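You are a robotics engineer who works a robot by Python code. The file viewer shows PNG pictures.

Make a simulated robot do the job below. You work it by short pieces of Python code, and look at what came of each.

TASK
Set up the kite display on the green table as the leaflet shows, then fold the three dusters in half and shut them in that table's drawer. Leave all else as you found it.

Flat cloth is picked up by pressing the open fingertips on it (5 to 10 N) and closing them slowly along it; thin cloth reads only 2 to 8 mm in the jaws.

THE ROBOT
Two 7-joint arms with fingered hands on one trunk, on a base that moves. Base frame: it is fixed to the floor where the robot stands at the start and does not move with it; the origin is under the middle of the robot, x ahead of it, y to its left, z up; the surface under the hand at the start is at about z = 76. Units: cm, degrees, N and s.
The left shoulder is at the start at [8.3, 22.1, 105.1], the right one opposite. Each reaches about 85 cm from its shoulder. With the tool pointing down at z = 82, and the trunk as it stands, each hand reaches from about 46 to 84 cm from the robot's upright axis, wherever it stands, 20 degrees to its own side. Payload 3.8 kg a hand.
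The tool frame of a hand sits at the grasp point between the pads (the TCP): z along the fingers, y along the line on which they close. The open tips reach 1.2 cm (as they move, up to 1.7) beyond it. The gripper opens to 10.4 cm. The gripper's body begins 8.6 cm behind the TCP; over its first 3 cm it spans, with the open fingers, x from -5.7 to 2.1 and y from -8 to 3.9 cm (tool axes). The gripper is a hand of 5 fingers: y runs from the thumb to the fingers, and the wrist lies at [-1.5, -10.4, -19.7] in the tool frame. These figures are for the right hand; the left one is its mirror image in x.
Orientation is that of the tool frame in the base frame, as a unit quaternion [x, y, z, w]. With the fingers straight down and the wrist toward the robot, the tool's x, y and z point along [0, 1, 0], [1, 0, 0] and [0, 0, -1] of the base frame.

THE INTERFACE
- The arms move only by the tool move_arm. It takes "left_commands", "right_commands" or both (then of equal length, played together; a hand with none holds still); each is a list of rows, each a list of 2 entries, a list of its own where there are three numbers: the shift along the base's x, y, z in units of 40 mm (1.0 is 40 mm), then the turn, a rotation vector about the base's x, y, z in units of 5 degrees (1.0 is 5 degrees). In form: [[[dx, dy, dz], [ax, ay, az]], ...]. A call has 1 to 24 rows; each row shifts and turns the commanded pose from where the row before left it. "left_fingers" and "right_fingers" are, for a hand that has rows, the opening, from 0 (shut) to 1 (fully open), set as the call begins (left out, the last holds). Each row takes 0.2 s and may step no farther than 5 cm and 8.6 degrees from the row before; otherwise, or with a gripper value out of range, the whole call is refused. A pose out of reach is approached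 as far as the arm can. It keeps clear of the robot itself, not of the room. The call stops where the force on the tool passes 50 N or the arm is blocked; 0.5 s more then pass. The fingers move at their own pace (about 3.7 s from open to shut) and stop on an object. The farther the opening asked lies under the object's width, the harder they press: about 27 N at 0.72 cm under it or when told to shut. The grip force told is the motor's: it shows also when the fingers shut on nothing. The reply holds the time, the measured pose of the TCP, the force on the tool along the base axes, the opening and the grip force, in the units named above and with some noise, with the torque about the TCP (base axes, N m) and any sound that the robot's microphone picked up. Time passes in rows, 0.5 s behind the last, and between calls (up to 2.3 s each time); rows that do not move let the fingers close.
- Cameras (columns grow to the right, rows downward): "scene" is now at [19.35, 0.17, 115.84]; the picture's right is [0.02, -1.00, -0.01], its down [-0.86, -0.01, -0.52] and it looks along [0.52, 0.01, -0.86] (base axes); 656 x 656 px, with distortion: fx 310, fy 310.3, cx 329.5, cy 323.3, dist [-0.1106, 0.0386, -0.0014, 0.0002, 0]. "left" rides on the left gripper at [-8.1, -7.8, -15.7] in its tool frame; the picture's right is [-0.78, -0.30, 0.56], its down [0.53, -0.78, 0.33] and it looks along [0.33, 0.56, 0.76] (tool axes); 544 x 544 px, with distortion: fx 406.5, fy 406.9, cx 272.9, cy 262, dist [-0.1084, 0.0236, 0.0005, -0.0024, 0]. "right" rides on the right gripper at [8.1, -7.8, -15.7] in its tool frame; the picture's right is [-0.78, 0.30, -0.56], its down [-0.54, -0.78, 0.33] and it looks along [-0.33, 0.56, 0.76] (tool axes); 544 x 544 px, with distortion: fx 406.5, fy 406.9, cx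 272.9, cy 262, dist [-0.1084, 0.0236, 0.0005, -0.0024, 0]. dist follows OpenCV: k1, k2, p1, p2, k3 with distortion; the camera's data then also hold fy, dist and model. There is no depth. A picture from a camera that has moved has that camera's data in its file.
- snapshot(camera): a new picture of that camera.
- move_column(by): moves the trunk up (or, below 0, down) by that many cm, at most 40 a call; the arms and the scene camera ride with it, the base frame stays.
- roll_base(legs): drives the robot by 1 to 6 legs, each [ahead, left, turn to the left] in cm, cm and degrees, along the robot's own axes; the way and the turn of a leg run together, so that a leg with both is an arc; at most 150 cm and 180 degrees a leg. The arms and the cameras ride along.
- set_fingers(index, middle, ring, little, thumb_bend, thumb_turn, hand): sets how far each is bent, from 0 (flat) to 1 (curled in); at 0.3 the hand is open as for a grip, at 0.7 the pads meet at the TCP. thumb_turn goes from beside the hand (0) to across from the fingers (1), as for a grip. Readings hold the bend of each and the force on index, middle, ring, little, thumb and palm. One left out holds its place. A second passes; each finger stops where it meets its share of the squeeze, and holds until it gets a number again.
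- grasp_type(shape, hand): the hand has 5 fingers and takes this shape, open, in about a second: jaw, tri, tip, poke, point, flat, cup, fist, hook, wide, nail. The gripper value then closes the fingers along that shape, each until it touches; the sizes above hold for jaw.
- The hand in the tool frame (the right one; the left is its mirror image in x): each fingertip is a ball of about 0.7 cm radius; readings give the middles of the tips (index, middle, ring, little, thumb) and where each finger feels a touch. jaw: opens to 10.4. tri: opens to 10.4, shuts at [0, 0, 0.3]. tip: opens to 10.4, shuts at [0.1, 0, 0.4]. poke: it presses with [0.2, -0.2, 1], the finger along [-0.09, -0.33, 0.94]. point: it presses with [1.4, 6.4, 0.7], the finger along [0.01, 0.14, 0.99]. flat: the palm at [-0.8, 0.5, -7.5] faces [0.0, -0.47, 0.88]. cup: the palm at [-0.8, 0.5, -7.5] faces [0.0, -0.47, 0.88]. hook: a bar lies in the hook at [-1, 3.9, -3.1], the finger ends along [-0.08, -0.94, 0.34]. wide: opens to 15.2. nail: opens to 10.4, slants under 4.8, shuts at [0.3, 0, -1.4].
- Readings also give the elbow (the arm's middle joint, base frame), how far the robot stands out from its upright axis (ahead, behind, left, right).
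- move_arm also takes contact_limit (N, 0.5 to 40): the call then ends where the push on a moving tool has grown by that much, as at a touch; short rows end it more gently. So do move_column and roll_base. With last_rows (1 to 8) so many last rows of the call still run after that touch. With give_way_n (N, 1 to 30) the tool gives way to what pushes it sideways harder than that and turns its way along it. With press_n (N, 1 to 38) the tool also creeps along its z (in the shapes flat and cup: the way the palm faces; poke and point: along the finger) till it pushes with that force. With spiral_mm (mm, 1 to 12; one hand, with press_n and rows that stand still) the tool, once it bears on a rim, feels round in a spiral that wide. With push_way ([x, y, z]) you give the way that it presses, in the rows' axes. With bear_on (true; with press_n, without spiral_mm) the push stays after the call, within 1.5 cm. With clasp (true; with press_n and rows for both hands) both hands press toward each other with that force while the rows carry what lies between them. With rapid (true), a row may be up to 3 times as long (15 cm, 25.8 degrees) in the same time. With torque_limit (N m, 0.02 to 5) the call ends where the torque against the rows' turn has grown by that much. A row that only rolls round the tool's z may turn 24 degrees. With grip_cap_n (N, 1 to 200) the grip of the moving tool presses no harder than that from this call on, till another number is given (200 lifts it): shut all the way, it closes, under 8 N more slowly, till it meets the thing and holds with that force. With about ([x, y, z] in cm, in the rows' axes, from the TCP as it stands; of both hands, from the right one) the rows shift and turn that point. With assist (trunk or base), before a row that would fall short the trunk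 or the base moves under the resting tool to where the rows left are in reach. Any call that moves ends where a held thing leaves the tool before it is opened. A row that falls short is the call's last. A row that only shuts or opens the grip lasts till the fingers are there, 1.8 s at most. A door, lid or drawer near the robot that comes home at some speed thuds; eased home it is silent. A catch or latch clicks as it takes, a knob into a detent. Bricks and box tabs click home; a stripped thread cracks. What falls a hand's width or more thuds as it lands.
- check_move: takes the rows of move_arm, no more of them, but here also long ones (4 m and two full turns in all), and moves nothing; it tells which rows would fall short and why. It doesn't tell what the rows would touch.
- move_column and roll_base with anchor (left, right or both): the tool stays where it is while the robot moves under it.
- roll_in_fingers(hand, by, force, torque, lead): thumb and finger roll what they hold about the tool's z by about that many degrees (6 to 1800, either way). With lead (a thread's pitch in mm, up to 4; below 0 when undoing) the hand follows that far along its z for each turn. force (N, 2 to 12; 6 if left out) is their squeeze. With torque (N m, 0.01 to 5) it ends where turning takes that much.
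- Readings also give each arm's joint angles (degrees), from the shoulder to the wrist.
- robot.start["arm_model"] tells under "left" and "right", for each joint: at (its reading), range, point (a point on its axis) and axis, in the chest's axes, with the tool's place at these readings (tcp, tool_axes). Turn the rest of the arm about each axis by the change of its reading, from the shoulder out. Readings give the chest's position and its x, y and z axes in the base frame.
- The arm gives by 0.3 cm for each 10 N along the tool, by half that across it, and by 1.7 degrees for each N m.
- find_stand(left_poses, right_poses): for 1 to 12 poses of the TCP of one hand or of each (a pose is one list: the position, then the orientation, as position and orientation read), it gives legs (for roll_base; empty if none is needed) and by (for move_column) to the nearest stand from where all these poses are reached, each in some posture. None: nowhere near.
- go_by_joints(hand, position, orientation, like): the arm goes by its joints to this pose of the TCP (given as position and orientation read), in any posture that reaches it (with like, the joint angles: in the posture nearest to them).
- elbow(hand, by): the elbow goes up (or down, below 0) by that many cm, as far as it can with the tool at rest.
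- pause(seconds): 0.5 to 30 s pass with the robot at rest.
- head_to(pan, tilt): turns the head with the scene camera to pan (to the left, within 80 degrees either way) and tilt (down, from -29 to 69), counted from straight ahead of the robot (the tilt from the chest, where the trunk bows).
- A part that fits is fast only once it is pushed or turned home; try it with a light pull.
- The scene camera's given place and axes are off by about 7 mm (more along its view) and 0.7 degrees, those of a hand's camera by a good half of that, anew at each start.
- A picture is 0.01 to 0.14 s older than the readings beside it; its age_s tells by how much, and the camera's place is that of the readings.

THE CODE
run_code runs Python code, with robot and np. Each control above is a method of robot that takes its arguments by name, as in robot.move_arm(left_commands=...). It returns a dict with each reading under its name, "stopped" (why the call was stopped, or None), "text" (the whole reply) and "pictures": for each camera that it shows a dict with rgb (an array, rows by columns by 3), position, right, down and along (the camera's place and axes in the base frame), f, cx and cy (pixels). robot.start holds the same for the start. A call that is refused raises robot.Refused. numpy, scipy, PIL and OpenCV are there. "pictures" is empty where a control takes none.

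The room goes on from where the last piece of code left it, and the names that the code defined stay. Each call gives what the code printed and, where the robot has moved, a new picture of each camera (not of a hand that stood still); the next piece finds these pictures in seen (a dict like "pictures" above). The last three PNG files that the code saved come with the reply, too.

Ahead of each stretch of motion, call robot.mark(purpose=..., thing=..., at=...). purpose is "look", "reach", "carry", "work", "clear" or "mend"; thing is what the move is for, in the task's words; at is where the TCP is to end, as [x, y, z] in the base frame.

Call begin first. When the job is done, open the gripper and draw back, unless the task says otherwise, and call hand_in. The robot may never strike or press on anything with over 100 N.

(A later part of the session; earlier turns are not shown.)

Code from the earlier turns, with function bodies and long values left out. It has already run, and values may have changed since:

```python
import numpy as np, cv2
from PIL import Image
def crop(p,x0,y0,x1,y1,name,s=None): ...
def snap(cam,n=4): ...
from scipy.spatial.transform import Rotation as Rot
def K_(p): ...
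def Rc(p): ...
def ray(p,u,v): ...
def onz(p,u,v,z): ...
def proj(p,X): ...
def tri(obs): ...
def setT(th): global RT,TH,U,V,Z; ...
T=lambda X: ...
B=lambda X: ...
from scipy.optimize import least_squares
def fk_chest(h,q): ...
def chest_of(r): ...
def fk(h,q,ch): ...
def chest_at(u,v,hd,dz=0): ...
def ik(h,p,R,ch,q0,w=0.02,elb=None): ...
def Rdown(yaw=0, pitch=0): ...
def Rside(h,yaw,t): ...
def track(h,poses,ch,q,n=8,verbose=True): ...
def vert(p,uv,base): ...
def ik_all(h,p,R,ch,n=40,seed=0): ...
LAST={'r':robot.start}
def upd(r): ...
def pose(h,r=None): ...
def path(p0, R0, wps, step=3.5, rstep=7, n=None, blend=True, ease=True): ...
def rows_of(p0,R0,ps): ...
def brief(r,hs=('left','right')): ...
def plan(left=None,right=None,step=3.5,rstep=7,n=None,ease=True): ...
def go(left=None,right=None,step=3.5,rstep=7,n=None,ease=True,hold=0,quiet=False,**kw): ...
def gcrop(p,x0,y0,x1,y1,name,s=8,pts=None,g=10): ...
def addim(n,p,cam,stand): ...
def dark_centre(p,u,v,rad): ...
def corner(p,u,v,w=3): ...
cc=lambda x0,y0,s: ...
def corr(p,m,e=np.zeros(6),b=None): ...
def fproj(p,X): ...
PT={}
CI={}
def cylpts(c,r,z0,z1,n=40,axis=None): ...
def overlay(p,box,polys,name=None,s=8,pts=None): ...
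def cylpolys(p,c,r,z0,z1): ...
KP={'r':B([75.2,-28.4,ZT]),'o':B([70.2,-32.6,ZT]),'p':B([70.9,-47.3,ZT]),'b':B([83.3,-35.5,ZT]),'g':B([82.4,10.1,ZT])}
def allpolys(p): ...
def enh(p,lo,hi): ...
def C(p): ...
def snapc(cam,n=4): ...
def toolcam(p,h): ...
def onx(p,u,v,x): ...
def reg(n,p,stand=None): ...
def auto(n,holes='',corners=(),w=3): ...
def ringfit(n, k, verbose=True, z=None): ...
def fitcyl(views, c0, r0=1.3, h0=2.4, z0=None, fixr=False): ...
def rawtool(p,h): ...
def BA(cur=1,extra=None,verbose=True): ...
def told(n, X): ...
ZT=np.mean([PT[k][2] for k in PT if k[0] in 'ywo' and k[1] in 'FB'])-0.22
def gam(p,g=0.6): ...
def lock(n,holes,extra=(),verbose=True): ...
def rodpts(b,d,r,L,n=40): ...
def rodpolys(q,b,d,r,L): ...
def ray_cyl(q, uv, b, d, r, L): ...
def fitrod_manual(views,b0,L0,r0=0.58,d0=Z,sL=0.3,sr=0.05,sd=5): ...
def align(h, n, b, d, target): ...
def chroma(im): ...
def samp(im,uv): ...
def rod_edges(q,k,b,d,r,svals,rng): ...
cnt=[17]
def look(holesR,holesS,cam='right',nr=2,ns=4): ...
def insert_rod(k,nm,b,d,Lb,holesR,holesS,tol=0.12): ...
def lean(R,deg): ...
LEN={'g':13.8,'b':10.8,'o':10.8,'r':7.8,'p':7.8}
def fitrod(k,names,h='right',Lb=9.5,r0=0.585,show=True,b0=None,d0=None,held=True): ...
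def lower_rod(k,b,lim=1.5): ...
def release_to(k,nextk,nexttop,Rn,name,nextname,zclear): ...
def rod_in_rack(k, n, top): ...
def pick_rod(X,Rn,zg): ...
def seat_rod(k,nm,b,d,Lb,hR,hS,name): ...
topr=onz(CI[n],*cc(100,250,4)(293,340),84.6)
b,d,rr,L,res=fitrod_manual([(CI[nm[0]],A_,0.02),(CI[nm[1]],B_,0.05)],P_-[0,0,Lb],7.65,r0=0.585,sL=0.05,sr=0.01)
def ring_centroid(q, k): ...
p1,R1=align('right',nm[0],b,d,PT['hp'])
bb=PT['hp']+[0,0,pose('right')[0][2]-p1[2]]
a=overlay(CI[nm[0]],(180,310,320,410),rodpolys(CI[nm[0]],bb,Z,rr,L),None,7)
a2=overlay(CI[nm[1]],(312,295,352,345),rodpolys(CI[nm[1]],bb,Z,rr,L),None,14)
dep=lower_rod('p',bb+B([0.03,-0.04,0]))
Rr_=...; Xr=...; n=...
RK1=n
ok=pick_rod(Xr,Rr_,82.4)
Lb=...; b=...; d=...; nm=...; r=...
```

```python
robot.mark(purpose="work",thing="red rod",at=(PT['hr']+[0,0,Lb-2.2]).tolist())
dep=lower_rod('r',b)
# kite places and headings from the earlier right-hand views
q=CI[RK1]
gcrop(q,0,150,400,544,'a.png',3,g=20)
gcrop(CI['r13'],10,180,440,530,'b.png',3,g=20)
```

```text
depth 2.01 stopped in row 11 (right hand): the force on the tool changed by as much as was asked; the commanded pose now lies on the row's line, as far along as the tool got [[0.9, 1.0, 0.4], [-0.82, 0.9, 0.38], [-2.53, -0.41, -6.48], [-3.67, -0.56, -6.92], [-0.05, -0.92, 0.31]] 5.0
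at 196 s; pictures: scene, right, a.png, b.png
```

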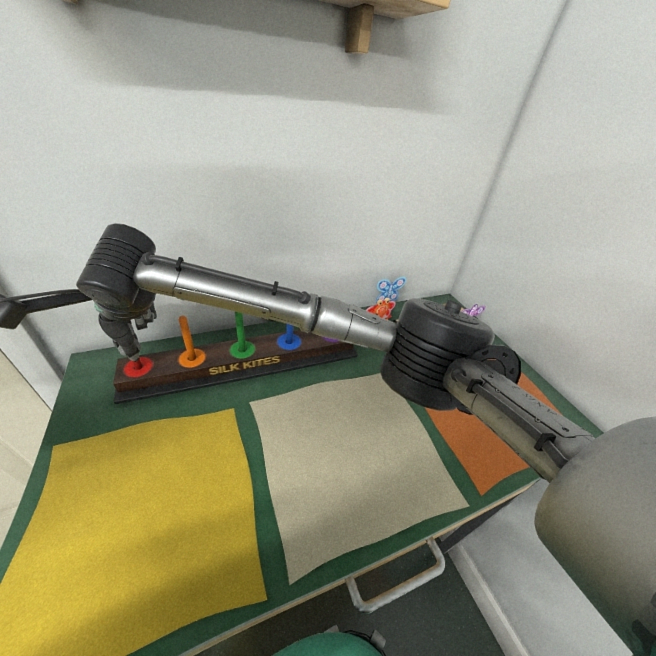

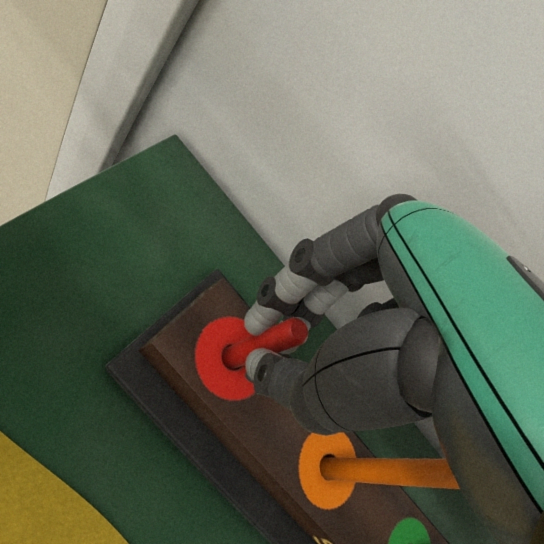

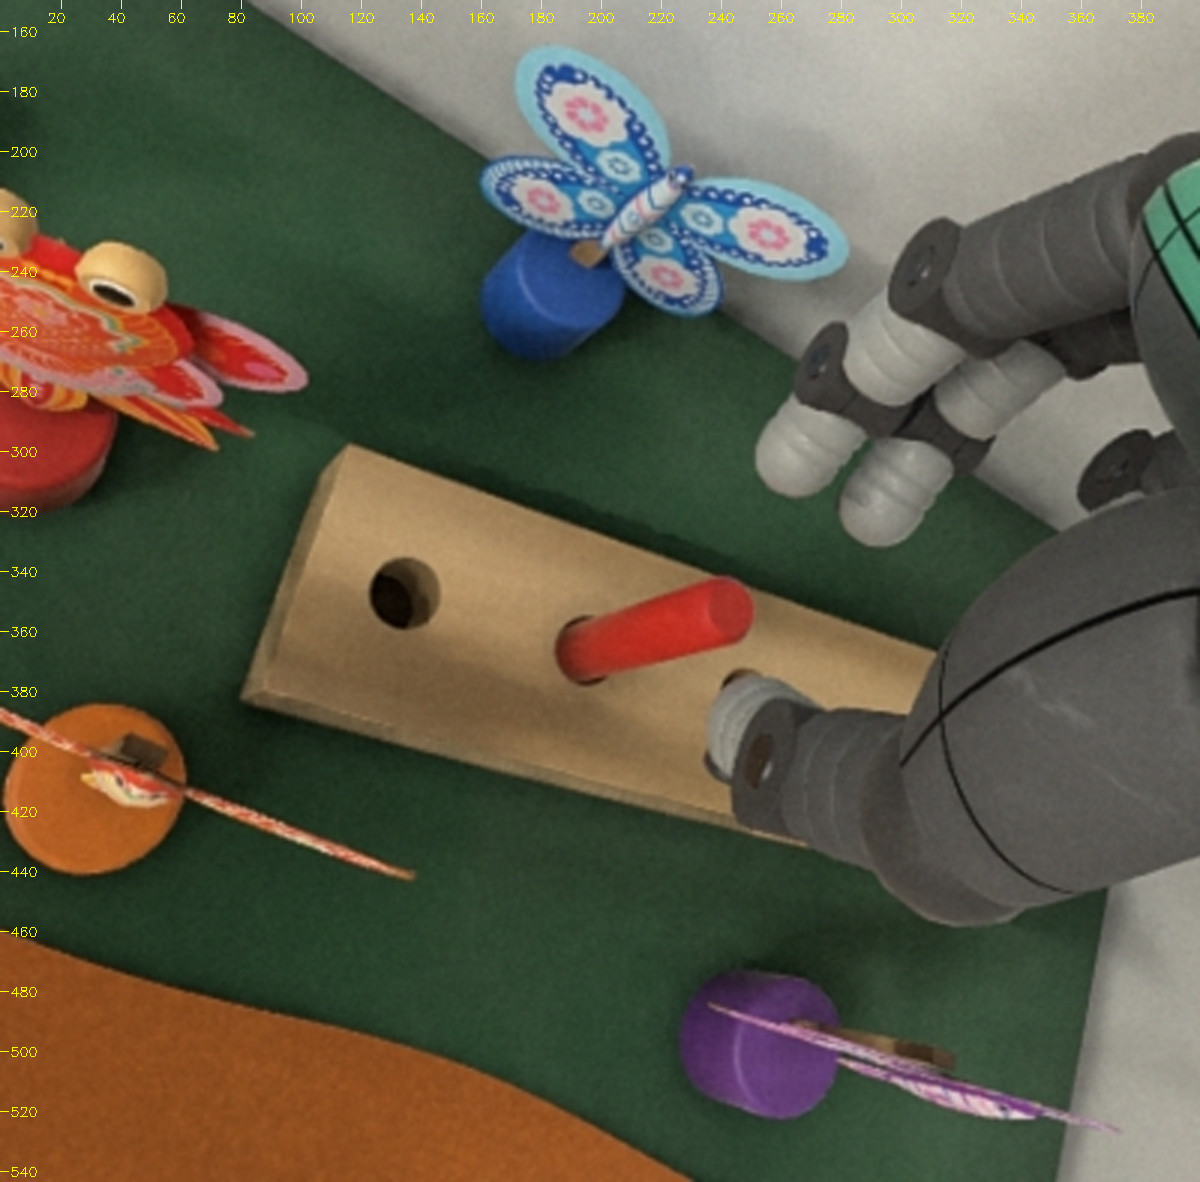

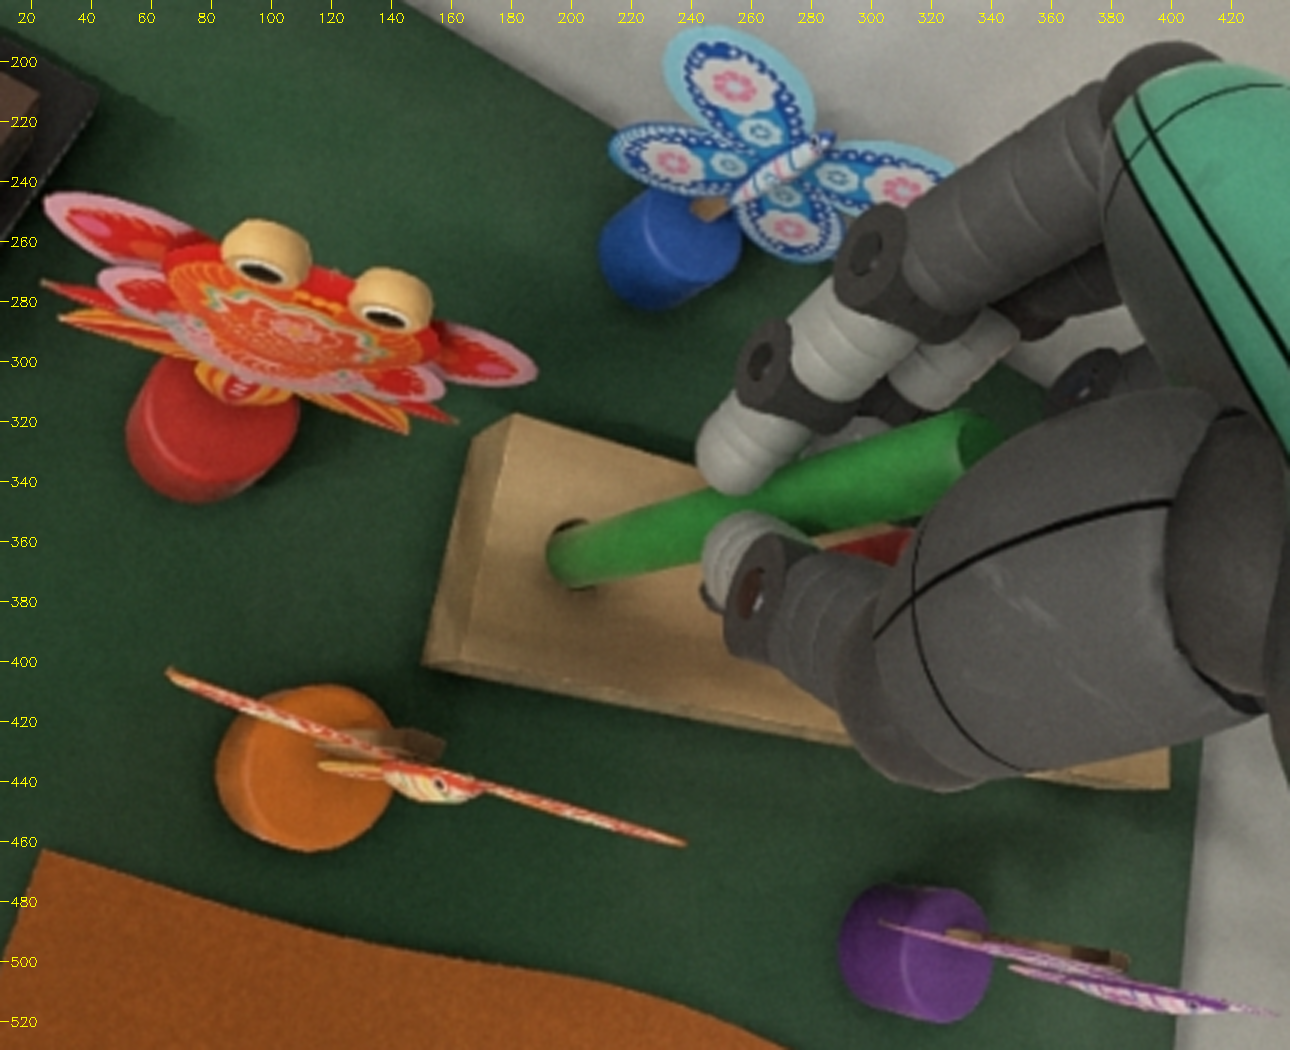

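```python
c=cc(10,180,3);q=CI['r13']
HD={}
for k,a,b_,z in [('o',(168,672),(686,844),85.3),('p',(880,921),(1280,1015),83.8),('r',(45,205),(537,372),84.2),('r2',(262,272),(385,318),85.6),('b',(735,87),(903,190),83.7)]:
    A,Bq=T(onz(q,*c(*a),z)),T(onz(q,*c(*b_),z));HD[k]=np.degrees(np.arctan2(Bq[0]-A[0],A[1]-Bq[1]));print(k,A,Bq,(A+Bq)/2,'heading',HD[k].round(1))
for k,pts in dict(r=[(160,370),(128,420),(140,475),(195,502),(260,482),(298,420)],o=[(216,780),(240,715),(320,685),(245,832),(310,852),(370,825),(393,790)],p=[(838,955),(855,905),(900,884),(865,1002),(945,1022),(985,990),(992,935),(950,888)],b=[(599,258),(620,208),(615,292),(655,308),(715,282),(741,245)]).items():
    o=fitcyl([(q,[c(*p) for p in pts])],B({'r':[75.9,-29,0],'o':[70.9,-33.4,0],'p':[71.6,-48.3,0],'b':[84.7,-36.4,0]}[k]),1.4,2.2,fixr=True);print(k,T(o[0]),o[1:]);KP[k]=o[0]
print('rack',[T(onz(q,*c(*uv),78.5)) for uv in [(515,414),(463,672),(1169,789)]])
ch=chest_of(LAST['r']);q0=LAST['r']['right_joint angles']
for t,psi in [(46,8),(46,14)]:
    print(t,psi)
    seq=[('mid',B([62,-25,90]),Rside('right',psi,t))]
    for k in 'orbp':
        seq+=[(k+' pick',KP[k]+[0,0,1.4],Rside('right',HD[k]+psi,t)),(k+' put',PT['h'+k]+[0,0,LEN[k]-2.2+2.4],Rside('right',psi+0.7,t))]
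    track('right',seq,ch,q0)
```

```text
o [ 70.82 -29.64  85.3 ] [ 71.12 -37.07  85.3 ] [ 70.97 -33.36  85.3 ] heading 2.3
p [ 71.16 -41.9   83.8 ] [ 71.82 -52.86  83.8 ] [ 71.49 -47.38  83.8 ] heading 3.4
r [ 75.73 -25.44  84.2 ] [ 76.99 -32.74  84.2 ] [ 76.36 -29.09  84.2 ] heading 9.9
r2 [ 75.78 -28.33  85.6 ] [ 76.02 -30.05  85.6 ] [ 75.9  -29.19  85.6 ] heading 8.0
b [ 84.6  -34.34  83.7 ] [ 84.81 -38.71  83.7 ] [ 84.71 -36.52  83.7 ] heading 2.8
r [ 76.   -29.14  75.95] (np.float64(1.3937114251920972), np.float64(2.198957283433746), np.float64(0.9589250400917902))
o [ 70.95 -33.48  75.95] (np.float64(1.4020524557277616), np.float64(2.199940653235653), np.float64(0.2938831923569151))
p [ 71.52 -48.36  75.95] (np.float64(1.4013683479344379), np.float64(2.201066585154239), np.float64(0.8848667058865722))
b [ 84.83 -36.52  75.95] (np.float64(1.4046837992013272), np.float64(2.200932042832673), np.float64(0.523748687750952))
rack [array([ 78.43, -34.21,  78.5 ]), array([ 73.35, -35.2 ,  78.5 ]), array([ 77.12, -54.68,  78.5 ])]
46 8
mid [ 112.   77. -103.  144.   35. -105.  165.] 4.25 elb [ 36. -45. 106.] wr [ 50. -16. 103.]
o pick [ 113.   84. -129.  126.   12.  -73.  168.] 0.0 elb [ 33. -46. 104.] wr [ 54. -26.  90.]
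o put [ 103.   11.  -93.   93.   38. -115.  172.] 0.19 elb [ 55. -19. 104.] wr [ 60.  13. 103.]
r pick [  96.   75. -108.  119.   13.  -69.  163.] 0.0 elb [ 37. -45. 103.] wr [ 58. -24.  90.]
r put [  97.   -7.  -91.   73.   31. -114.  170.] 0.0 elb [ 53. -10. 101.] wr [ 60.  22. 100.]
b pick [  93.   67. -100.   94.   21.  -61.  156.] 0.0 elb [ 41. -43. 102.] wr [ 68. -29.  90.]
b put [ 102.   43.  -92.  116.   33. -108.  166.] 0.0 elb [ 50. -35. 104.] wr [ 60.  -3. 103.]
p pick [  91.   98. -104.  111.   14.  -46.  155.] 0.0 elb [ 26. -47. 105.] wr [ 55. -41.  90.]
p put [100.  59. -95. 121.  29. -98. 163.] 0.0 elb [ 44. -40. 104.] wr [ 60. -12. 100.]
46 14
mid [ 121.   82. -112.  144.   35.  -96.  158.] 5.09 elb [ 34. -46. 106.] wr [ 50. -18. 103.]
o pick [ 119.   88. -135.  126.    9.  -66.  163.] 0.0 elb [ 31. -47. 104.] wr [ 53. -28.  90.]
o put [ 105.   14.  -95.   98.   38. -111.  170.] 0.0 elb [ 55. -21. 105.] wr [ 59.  12. 103.]
r pick [ 100.   78. -112.  119.   12.  -61.  159.] 0.0 elb [ 35. -46. 104.] wr [ 58. -26.  90.]
r put [ 100.   -3.  -95.   80.   35. -109.  170.] 0.0 elb [ 54. -12. 103.] wr [ 59.  20. 100.]
b pick [  98.   69. -107.   95.   21.  -53.  155.] 0.0 elb [ 40. -44. 103.] wr [ 67. -31.  90.]
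b put [ 108.   47.  -98.  119.   35. -101.  165.] 0.0 elb [ 49. -36. 106.] wr [ 59.  -5. 103.]
p pick [  99.  100. -111.  109.   14.  -38.  149.] 0.0 elb [ 25. -47. 105.] wr [ 54. -43.  90.]
p put [ 106.   62. -101.  123.   29.  -90.  161.] 0.0 elb [ 43. -42. 105.] wr [ 60. -14. 100.]
at 196 s; pictures: none, as the robot has not moved
```

```python
HD['r']=9.0;HD['o']=2.0;HD['b']=3.0;HD['p']=3.4
def kite_grasp_pose(k,X,t,psi,hp=1.25):
    R=Rside('right',HD[k]+psi,t);return X+[0,0,hp]-R@np.array([0.03,0,0.35]),R
pk,Rk=kite_grasp_pose('o',KP['o'],45,11)
P_,R_=pose('right')
robot.mark(purpose="clear",thing="red rod",at=(P_+[0,0,5]).tolist())
go(right=[(P_,R_)],n=1,hold=1,right_fingers=0.27,quiet=True)
pre=pk-7*Rk[:,2]
wp=[(np.r_[P_[:2],87.2],R_),(B([70,11,90]),Rdown(12,3)),(B([66,-10,90]),Rot.from_rotvec(Rot.from_matrix(Rk@Rdown(12,3).T).as_rotvec()*0.5).as_matrix()@Rdown(12,3)),(pre+B([-0.5,3,3]),Rk),(pre,Rk)]
c_=plan(right=wp,step=3.4,rstep=7.5);print(len(c_['right_commands']),robot.check_move(right_commands=rows_of(P_,R_,wp))['text'])
robot.mark(purpose="reach",thing="orange kite",at=pk.tolist())
r=go(right=wp,step=3.4,rstep=7.5)
r=upd(robot.grasp_type(shape='tip',hand='right'));print(r['right_fingertips'])
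lg=snapc('left',4);gcrop(gam(lg,0.7),240,165,380,410,'a.png',5)
```

```text
19 right hand would fall short: row 4, 5 (row 4: joint 4 at its end (1 is at the shoulder); short by 21.0 cm and 45.0 degrees; another posture of the arm reaches the last pose; with assist the robot looks for a place from which the rows are in reach)
right fingertips at the last pose, as now bent (base frame): [[75.8, -9.4, 82.6], [74.9, -10.0, 81.5], [68.9, -10.9, 84.5], [67.8, -11.4, 84.2], [72.9, -6.2, 82.1]]
t 201.4 stopped: None
  * left_touch [[-0.12, 1.28, 0.35], None, None, None, [-0.05, -1.33, 0.26]]
  * right hand out of reach, approached as far as the arm can row 12 (row 12: joint 4 at its end (1 is at the shoulder); short by 3.3 cm and 7.0 degrees)
  * right joints allow a turn about the tool's z of [60.0, 0.0]
  right T [ 66.03 -11.3   89.78] F(T) [-0.16 -0.69  0.2 ] M [0.04, 0.02, 0.05] w 2.67 g 0.1 ff [0.1, 0.0, 0.0, 0.0, 0.0, 0.0] 
     q [68.4, 61.8, -54.9, 144.0, 28.1, -98.8, 109.3] elb [ 40.58 -41.89  97.21]
[[0.1, 5.7, 0.32], [-0.93, -0.33, -4.52], [-2.51, -0.72, -5.59], [-3.58, -0.8, -6.23], [0.04, -5.9, 0.15]]
at 204 s; pictures: scene, right, a.png
```

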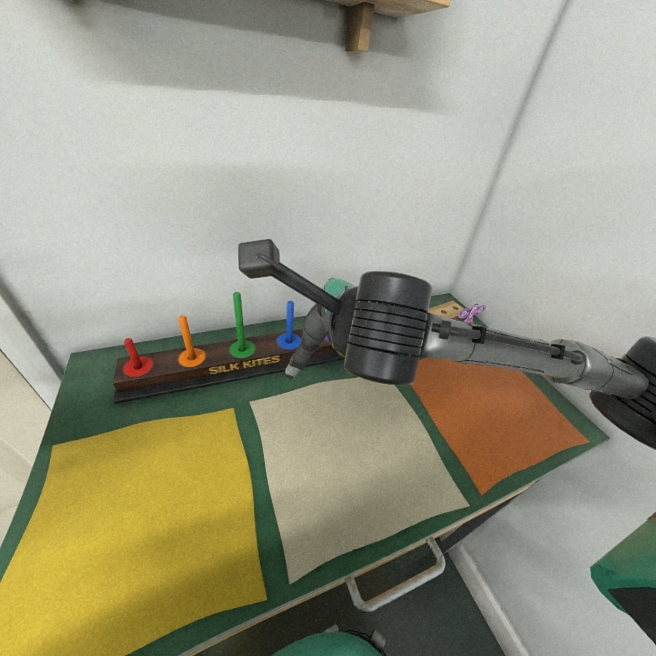

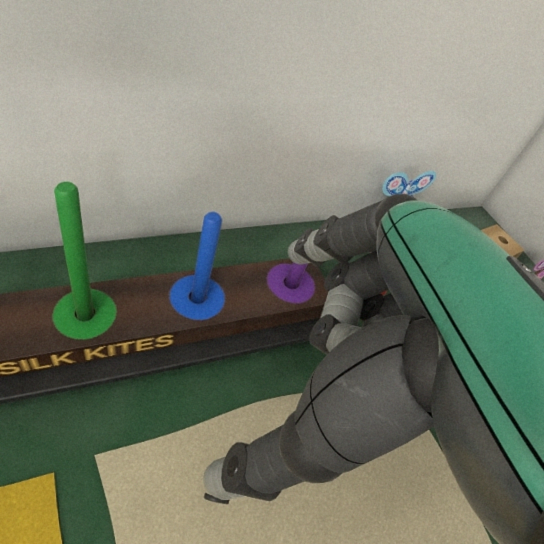

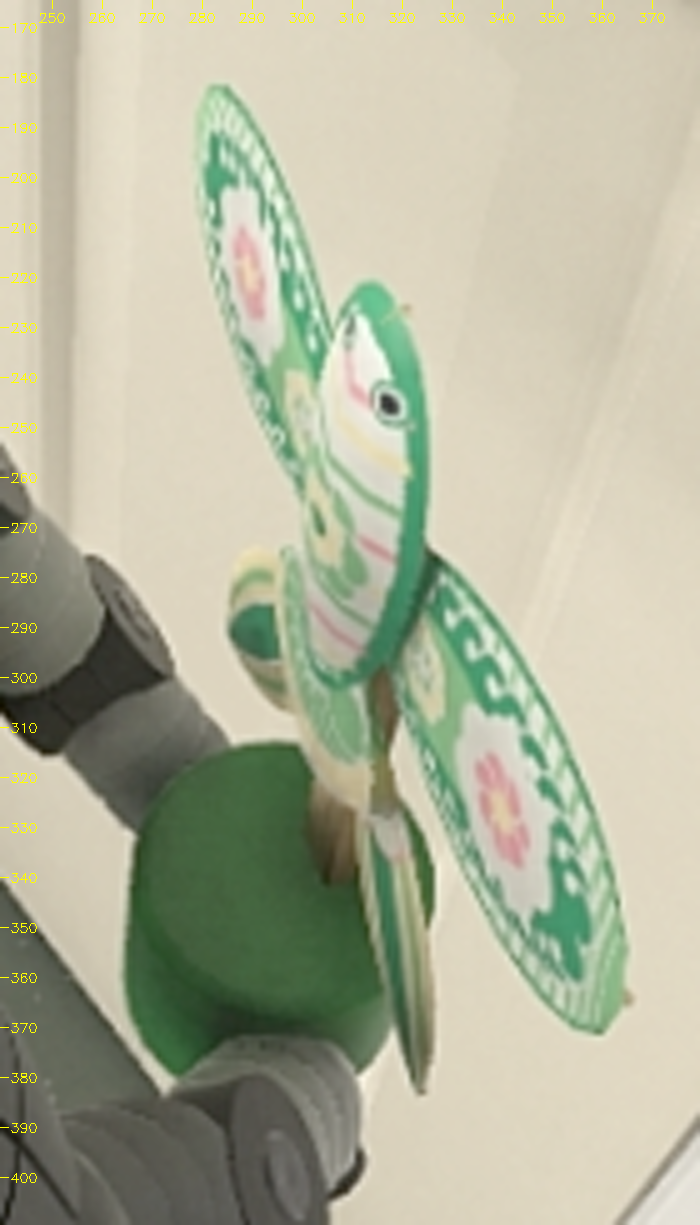

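```python
def sgo(**kw):
    mk={k:kw[k] for k in('left','right','step','rstep','n','ease') if k in kw}
    c=plan(**mk);N=len(next(iter(c.values())))
    if N>24: c=plan(**{**mk,'n':24})
    t=robot.check_move(**c)['text']
    if not t.startswith('every row is in reach'): print('NOT RUN:',t);return None
    return go(**kw)
def slerp(Ra,Rb,f): return Rot.from_rotvec(Rot.from_matrix(Rb@Ra.T).as_rotvec()*f).as_matrix()@Ra
P_,R_=pose('right');pre=pk-5.5*Rk[:,2];print(T(pre))
robot.mark(purpose="mend",thing="orange kite",at=pre.tolist())
wp=[(B([70.5,-21,89.5]),slerp(R_,Rk,0.4)),(B([68.5,-33,88.5]),slerp(R_,Rk,0.9)),(pre+B([0,0,3]),Rk),(pre,Rk)]
r=sgo(right=wp,step=3.2,right_fingers=0.46)
```

```text
[ 66.9  -34.42  81.32]
t 208.1 stopped: None
  * left_touch [[-0.08, 1.31, 0.41], None, None, None, [-0.18, -1.35, 0.31]]
  * right joints allow a turn about the tool's z of [30.0, -90.0]
  right T [ 66.86 -34.39  81.32] F(T) [-0.09  0.04  0.3 ] M [0.01, 0.02, 0.0] w 4.69 g 0.0 ff [0.1, 0.0, 0.1, 0.0, 0.1, 0.1] 
     q [50.3, 99.2, -61.7, 137.2, 15.3, -69.1, 163.2] elb [ 27.05 -47.28 107.7 ]
at 208 s; pictures: scene, right
```

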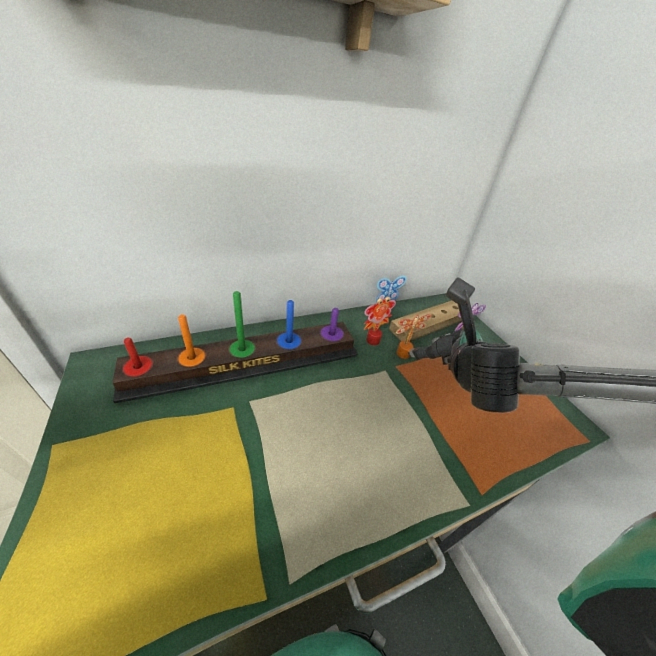

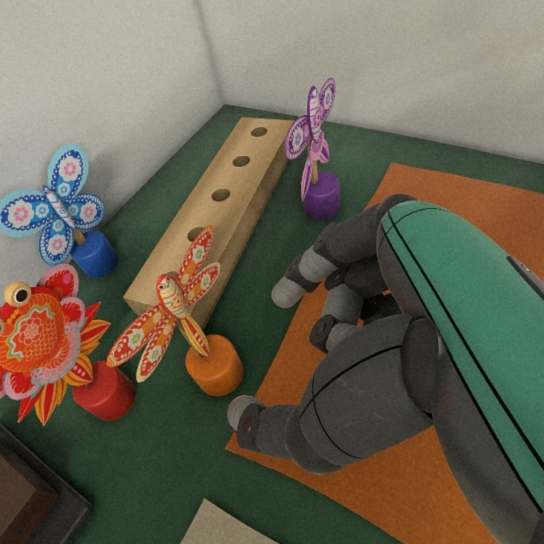

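```python
def fitkite(p,h,feats,sil,R0,b0,hp=None,show='a.png',box=(240,165,380,410),sf=1.0):
    # pose of a held kite in the tool frame: origin under the socket, z up its stem, x to its back
    qt=toolcam(p,h);tips=np.array(p['st'][h+'_fingertips'])[[0,4]]
    Xk=np.array([f[0] for f in feats],float);uv=np.array([f[1] for f in feats],float)
    def un(x): return x[:3],Rot.from_rotvec(x[3:]).as_matrix()@R0
    def f(x):
        b,R=un(x);res=[((fproj(qt,b+Xk@R.T)-uv)/sf).ravel(),ray_cyl(qt,sil,b,R[:,2],1.4,2.2)/0.025]
        tk=(tips-b)@R;dd=np.linalg.norm(tk[:,:2],axis=1);res.append([(dd[0]-dd[1])/0.15])
        if hp: res.append([(tk[:,2].mean()-hp)/0.15])
        return np.concatenate(res)
    s=least_squares(f,np.r_[b0,0,0,0],loss='soft_l1');b,R=un(s.x)
    print('foot in tool',b,'axis',R[:,2],'tips in kite frame',(tips-b)@R,'\nres',s.fun.round(1))
    if show: overlay(gam(qt,0.7),box,rodpolys(qt,b,R[:,2],1.4,2.2),show,5,pts=b+Xk@R.T)
    return b,R
c=cc(240,165,5)
feats=[((0,2.29,7.85),c(249,273)),((0,-2.29,7.85),c(502,812))]
sil=[c(*p) for p in [(270,742),(200,762),(150,810),(131,880),(123,970),(138,1030),(168,1068),(370,1065),(388,1030),(434,890),(420,830)]]
Rk0=Rside('left',-8,38).T@RT@Rot.from_euler('z',3,degrees=True).as_matrix()
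gb,gR=fitkite(lg,'left',feats,sil,Rk0,np.array([0,0,0.35])-Rk0[:,2]*1.45,hp=1.45)
def kite_hand_pose(kb,kR,foot,hd=0.7):
    Rw=RT@Rot.from_euler('z',hd,degrees=True).as_matrix();R=Rw@kR.T;return foot-R@kb,R
topg=PT['hg']+[0,0,11.6]
p1,R1=kite_hand_pose(gb,gR,topg+[0,0,0.8]);print(T(p1),RT.T@R1)
track('left',[('pre',p1+B([-4,0,0.3]),R1),('top',p1,R1),('down',p1-[0,0,2.5],R1)],chest_of(LAST['r']),LAST['r']['left_joint angles'],n=20)
```

```text
foot in tool [ 0.45 -0.12  1.69] axis [-0.62 -0.01 -0.78] tips in kite frame [[-0.43  1.83  1.41]
 [-0.66 -1.65  1.5 ]] 
res [ 0.2  2.1 -0.1 -0.4  0.2 -0.2 -0.3 -0.3 -0.1 -0.  -0.1  1.  -0.7 -0.6
 -0.4  0.7  0. ]
[76.14 -2.85 93.06] [[-0.78  0.02  0.62]
 [ 0.01  1.   -0.02]
 [-0.62 -0.01 -0.78]]
pre [ 117.  -12.  -97.   72.   62. -115.  172.] 1.57 elb [ 51.  19. 111.] wr [ 60. -13. 108.]
top [ 114.  -13.  -97.   66.   57. -113.  169.] 0.0 elb [ 51.  18. 109.] wr [ 62. -13. 108.]
down [ 112.  -13.  -98.   66.   57. -111.  171.] 0.0 elb [ 51.  18. 108.] wr [ 62. -13. 105.]
at 208 s; pictures: a.png
```

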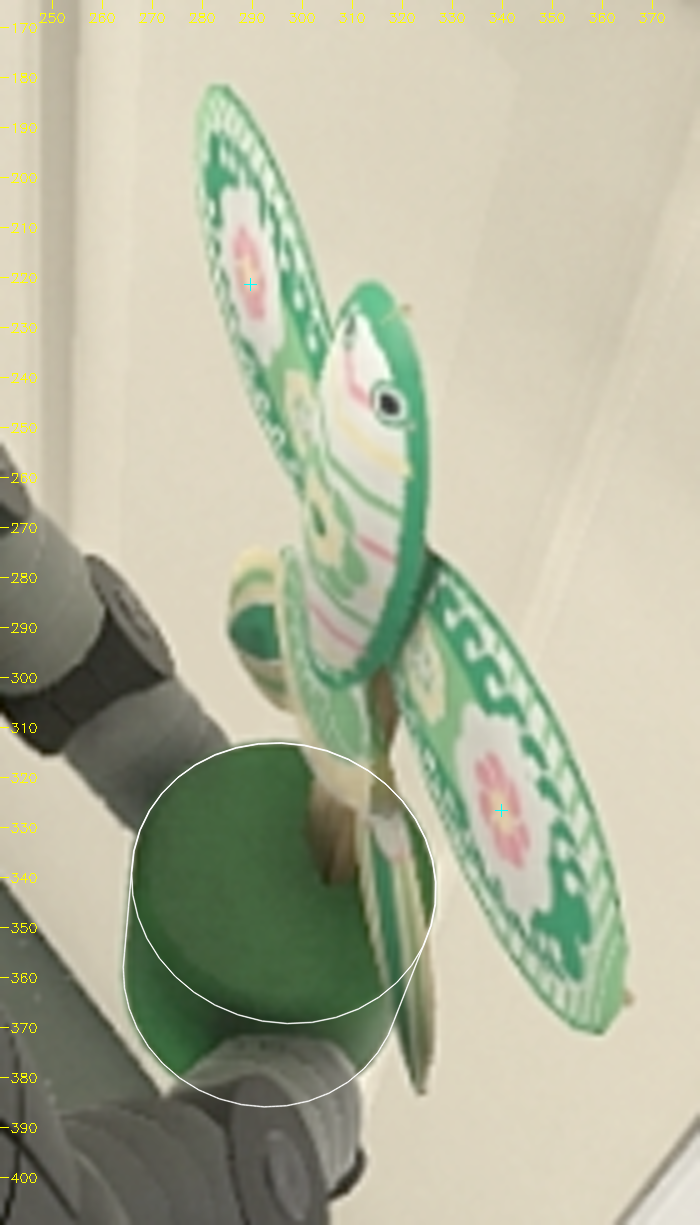

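```python
p1,R1=kite_hand_pose(gb,gR,topg+[0,0,0.9],hd=-3)
pre=p1+B([-3.0,0,0])
robot.mark(purpose="carry",thing="green kite",at=(p1-[0,0,2.4]).tolist())
P_,R_=pose('left')
r=sgo(left=[(B([71,22,92.5]),slerp(R_,R1,0.3)),(pre,R1)],step=3)
if r:
    cnt[0]+=1;n=f'l{cnt[0]}';reg(n,snapc('left',4));q=lock(n,'rog')
    overlay(gam(q,0.8),(200,160,480,544),sum([rodpolys(q,PT['h'+k],Z,0.585,LEN[k]-2.2) for k in 'og'],[]),'a.png',3)
```

```text
t 211.6 stopped: stopped in row 15 (left hand): the held thing left the tool; the commanded pose is now the measured one
  * left joints allow a turn about the tool's z of [340.0, 0.0]
  * stopped in row 15 (left hand) the held thing left the tool; the commanded pose is now the measured one
  left T [73.1  -2.85 93.11] F(T) [-0.34  0.24 -0.3 ] M [0.02, -0.05, 0.02] w 1.26 g 0.1 ff [0.0, 0.1, 0.1, 0.1, 0.1, 0.1] 
     q [113.8, -9.1, -94.9, 76.9, 57.3, -115.3, 172.2] elb [ 51.44  20.04 109.58]
l43 lock 3 [-0.04  0.11  0.03] [ 0.09  0.05 -0.26] res 0.15935086522358688
at 212 s; pictures: scene, left, a.png
```

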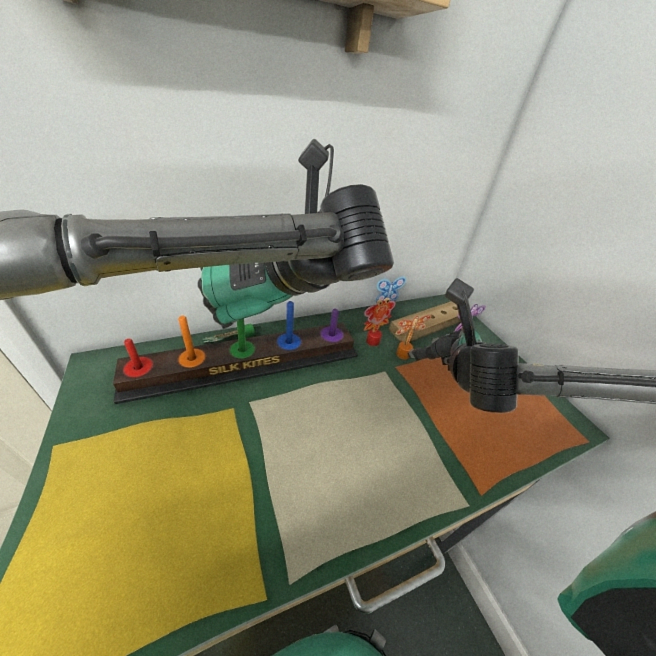

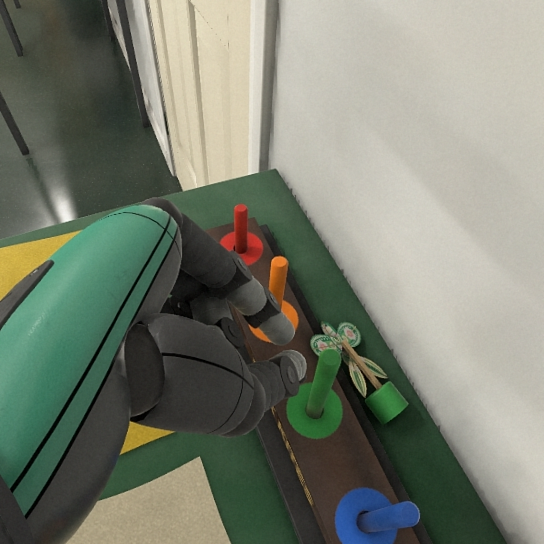

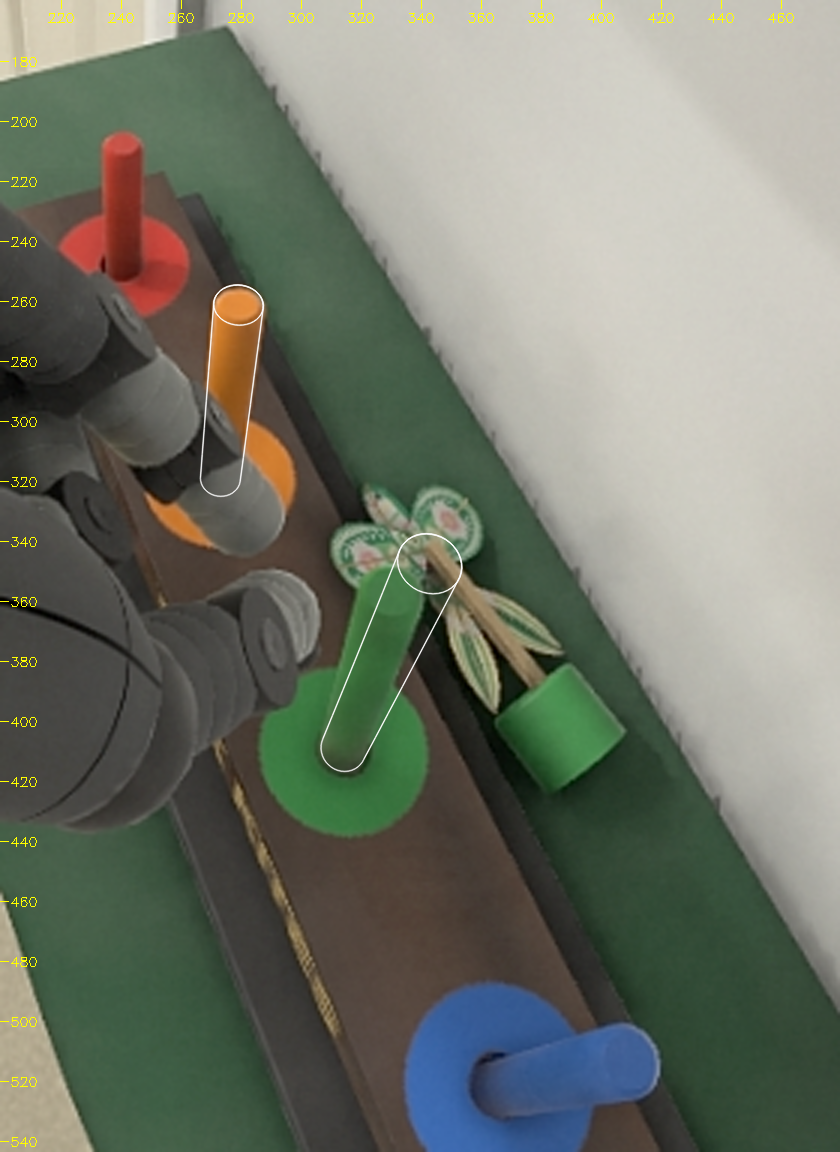

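```python
cnt[0]+=1;sn=f's{cnt[0]}';reg(sn,snapc('scene',8));qs=lock(sn,'rog');ql=CI[n];NL=n
gcrop(gam(ql,0.8),300,310,420,435,'a.png',8);gcrop(gam(qs,0.7),190,310,270,360,'b.png',14)
```

```text
s44 lock 3 [ 0.    0.   -0.01] [ 0.    0.01 -0.  ] res 0.2036905833800802
at 212 s; pictures: a.png, b.png
```

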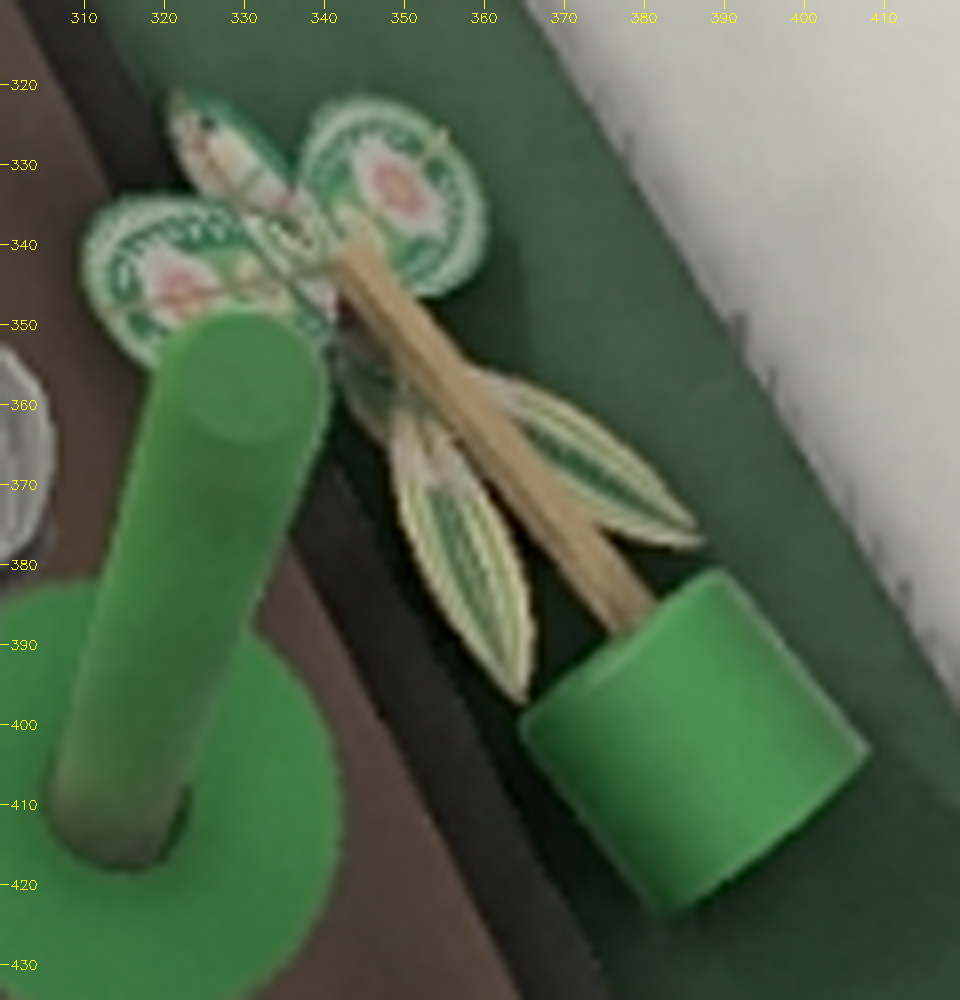

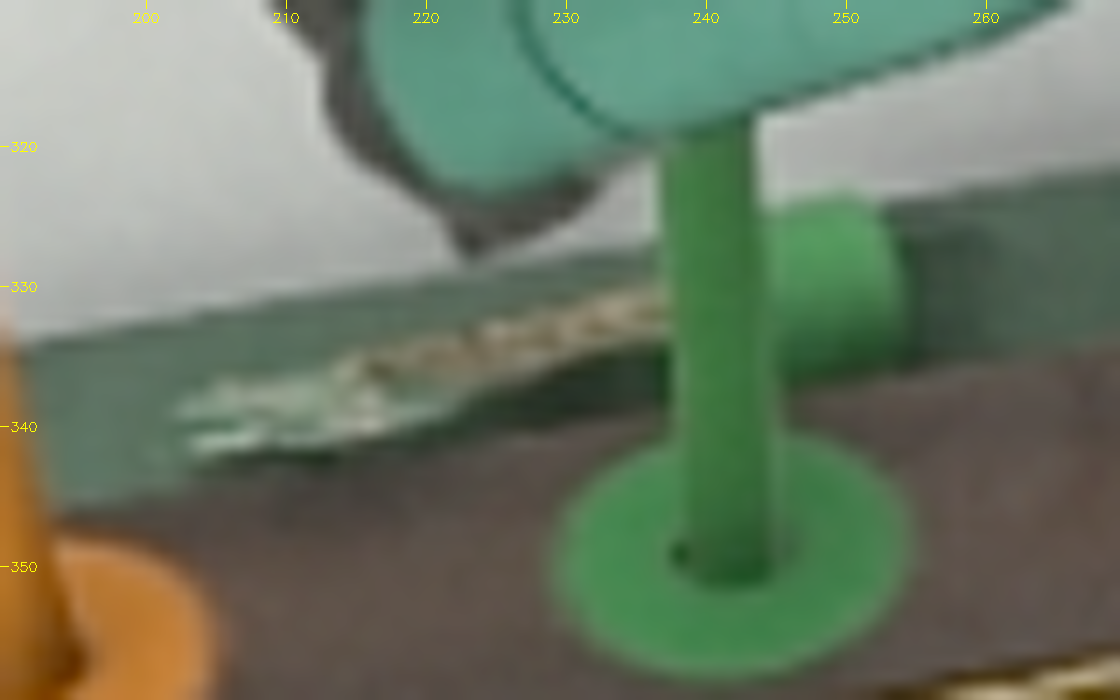

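```python
c=cc(300,310,8);cs=cc(190,310,14)
sil=[c(*p) for p in [(522,715),(600,830),(662,912),(760,850),(868,750),(800,660),(722,570),(680,590),(570,665)]]
sils=[cs(*p) for p in [(790,200),(850,192),(890,225),(910,310)]]
R0=RT@np.array([[np.sin(.66),0,np.cos(.66)],[np.cos(.66),0,-np.sin(.66)],[0,1,0]]).T
print(np.linalg.det(R0))
def f(x):
    b=x[:3];R=Rot.from_rotvec(x[3:]).as_matrix()@R0
    Xk=np.array([(0,2.29,7.85),(0,-2.29,7.85)]);uv=np.array([c(397,188),c(180,296)])
    return np.r_[((fproj(ql,b+Xk@R.T)-uv)/0.7).ravel(),ray_cyl(ql,sil,b,R[:,2],1.4,2.2)/0.03,ray_cyl(qs,sils,b,R[:,2],1.4,2.2)/0.08,(b[2]-ZT-1.4)/0.1,(fproj(qs,b+Xk@R.T)[:,1]-[cs(270,392)[1],cs(270,435)[1]])/1.5]
s=least_squares(f,np.r_[B([83,-4,77.4]),0,0,0],loss='soft_l1');lb=s.x[:3];lR=Rot.from_rotvec(s.x[3:]).as_matrix()@R0
print('foot',T(lb),'axes(T)\n',RT.T@lR,s.fun.round(1))
for nme,Xk in [('sock mid',(0,0,1.1)),('wing back',(0,3.6,7.9)),('wing front',(0,-3.6,7.9)),('head',(0,0,10.1)),('tail f',(0,-2,2.9)),('tail b',(0,2,2.9)),('stem',(0.4,0,4))]: print(nme,T(lb+lR@Xk))
overlay(gam(ql,0.8),(300,310,420,435),rodpolys(ql,lb,lR[:,2],1.4,2.2),'a.png',8,pts=[lb+lR@X for X in [(0,3.6,7.9),(0,-3.6,7.9),(0,0,10.1),(0,2,2.9),(0,-2,2.9),(0,2.29,7.85),(0,-2.29,7.85)]])
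gt=onz(ql,*c(250,380),90.6);print('green rod top',T(gt),T(PT['hg']))
print('stand back top edge',T(onz(ql,*c(520,990),79.05)),T(onz(ql,*c(20,20),79.05)),'plate',T(onz(ql,*c(605,990),76.55)),'table back',T(onz(ql,*c(525,5),ZT)),T(onz(ql,*c(950,690),ZT)))
```

```text
1.0
foot [83.26 -5.56 77.71] axes(T)
 [[ 0.45  0.87 -0.18]
 [ 0.1   0.15  0.98]
 [ 0.89 -0.46 -0.02]] [ 4.2  2.1 -1.7 -1.1  2.4 -1.9  0.4  2.6  0.7 -0.7  0.1  0.9  3.4 -1.2
  0.3  3.8  3.   3.6  0.7  2.1]
sock mid [83.05 -4.48 77.69]
wing back [84.94  2.76 75.89]
wing front [78.66  1.65 79.23]
head [81.39  4.37 77.52]
tail f [80.98 -3.02 78.58]
tail b [84.46 -2.4  76.72]
stem [82.7  -1.58 77.99]
green rod top [75.99 -3.25 90.6 ] [76.84 -3.   79.05]
stand back top edge [79.66 -6.15 79.05] [79.51  5.2  79.05] plate [81.33 -6.22 76.55] table back [86.56  4.59 75.95] [86.8  -4.85 75.95]
at 212 s; pictures: a.png
```

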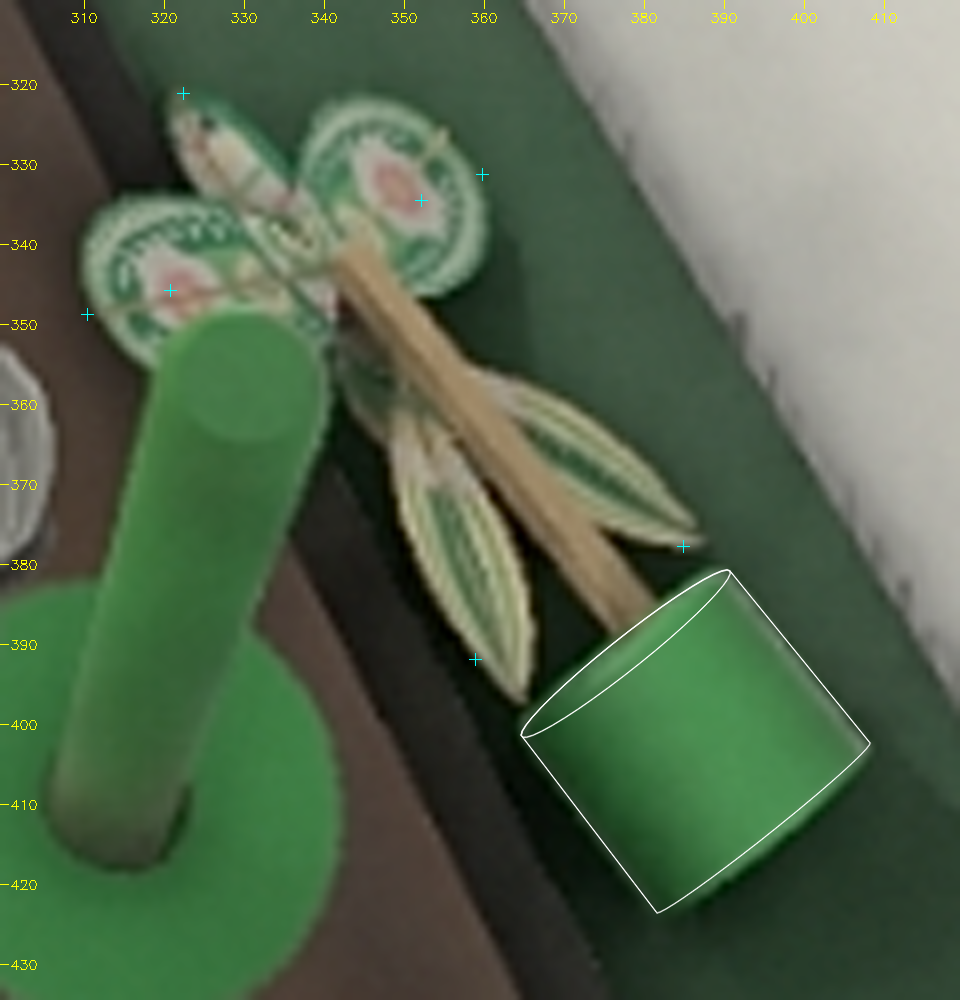

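```python
r=upd(robot.pause(seconds=1.5))
cnt[0]+=1;NL=f'l{cnt[0]}';reg(NL,snapc('left',4));ql=lock(NL,'rogb')
sn=f's{cnt[0]}';reg(sn,snapc('scene',8));qs=lock(sn,'rog')
gcrop(gam(ql,0.8),300,310,420,435,'a.png',8);gcrop(gam(qs,0.7),190,310,270,360,'b.png',14)
```

```text
l45 lock 4 [-0.05  0.12  0.01] [ 0.11  0.07 -0.35] res 0.2916579485604984
s45 lock 3 [ 0.    0.   -0.01] [-0.    0.01 -0.  ] res 0.13908881253348682
at 213 s; pictures: scene, left, a.png, b.png
```

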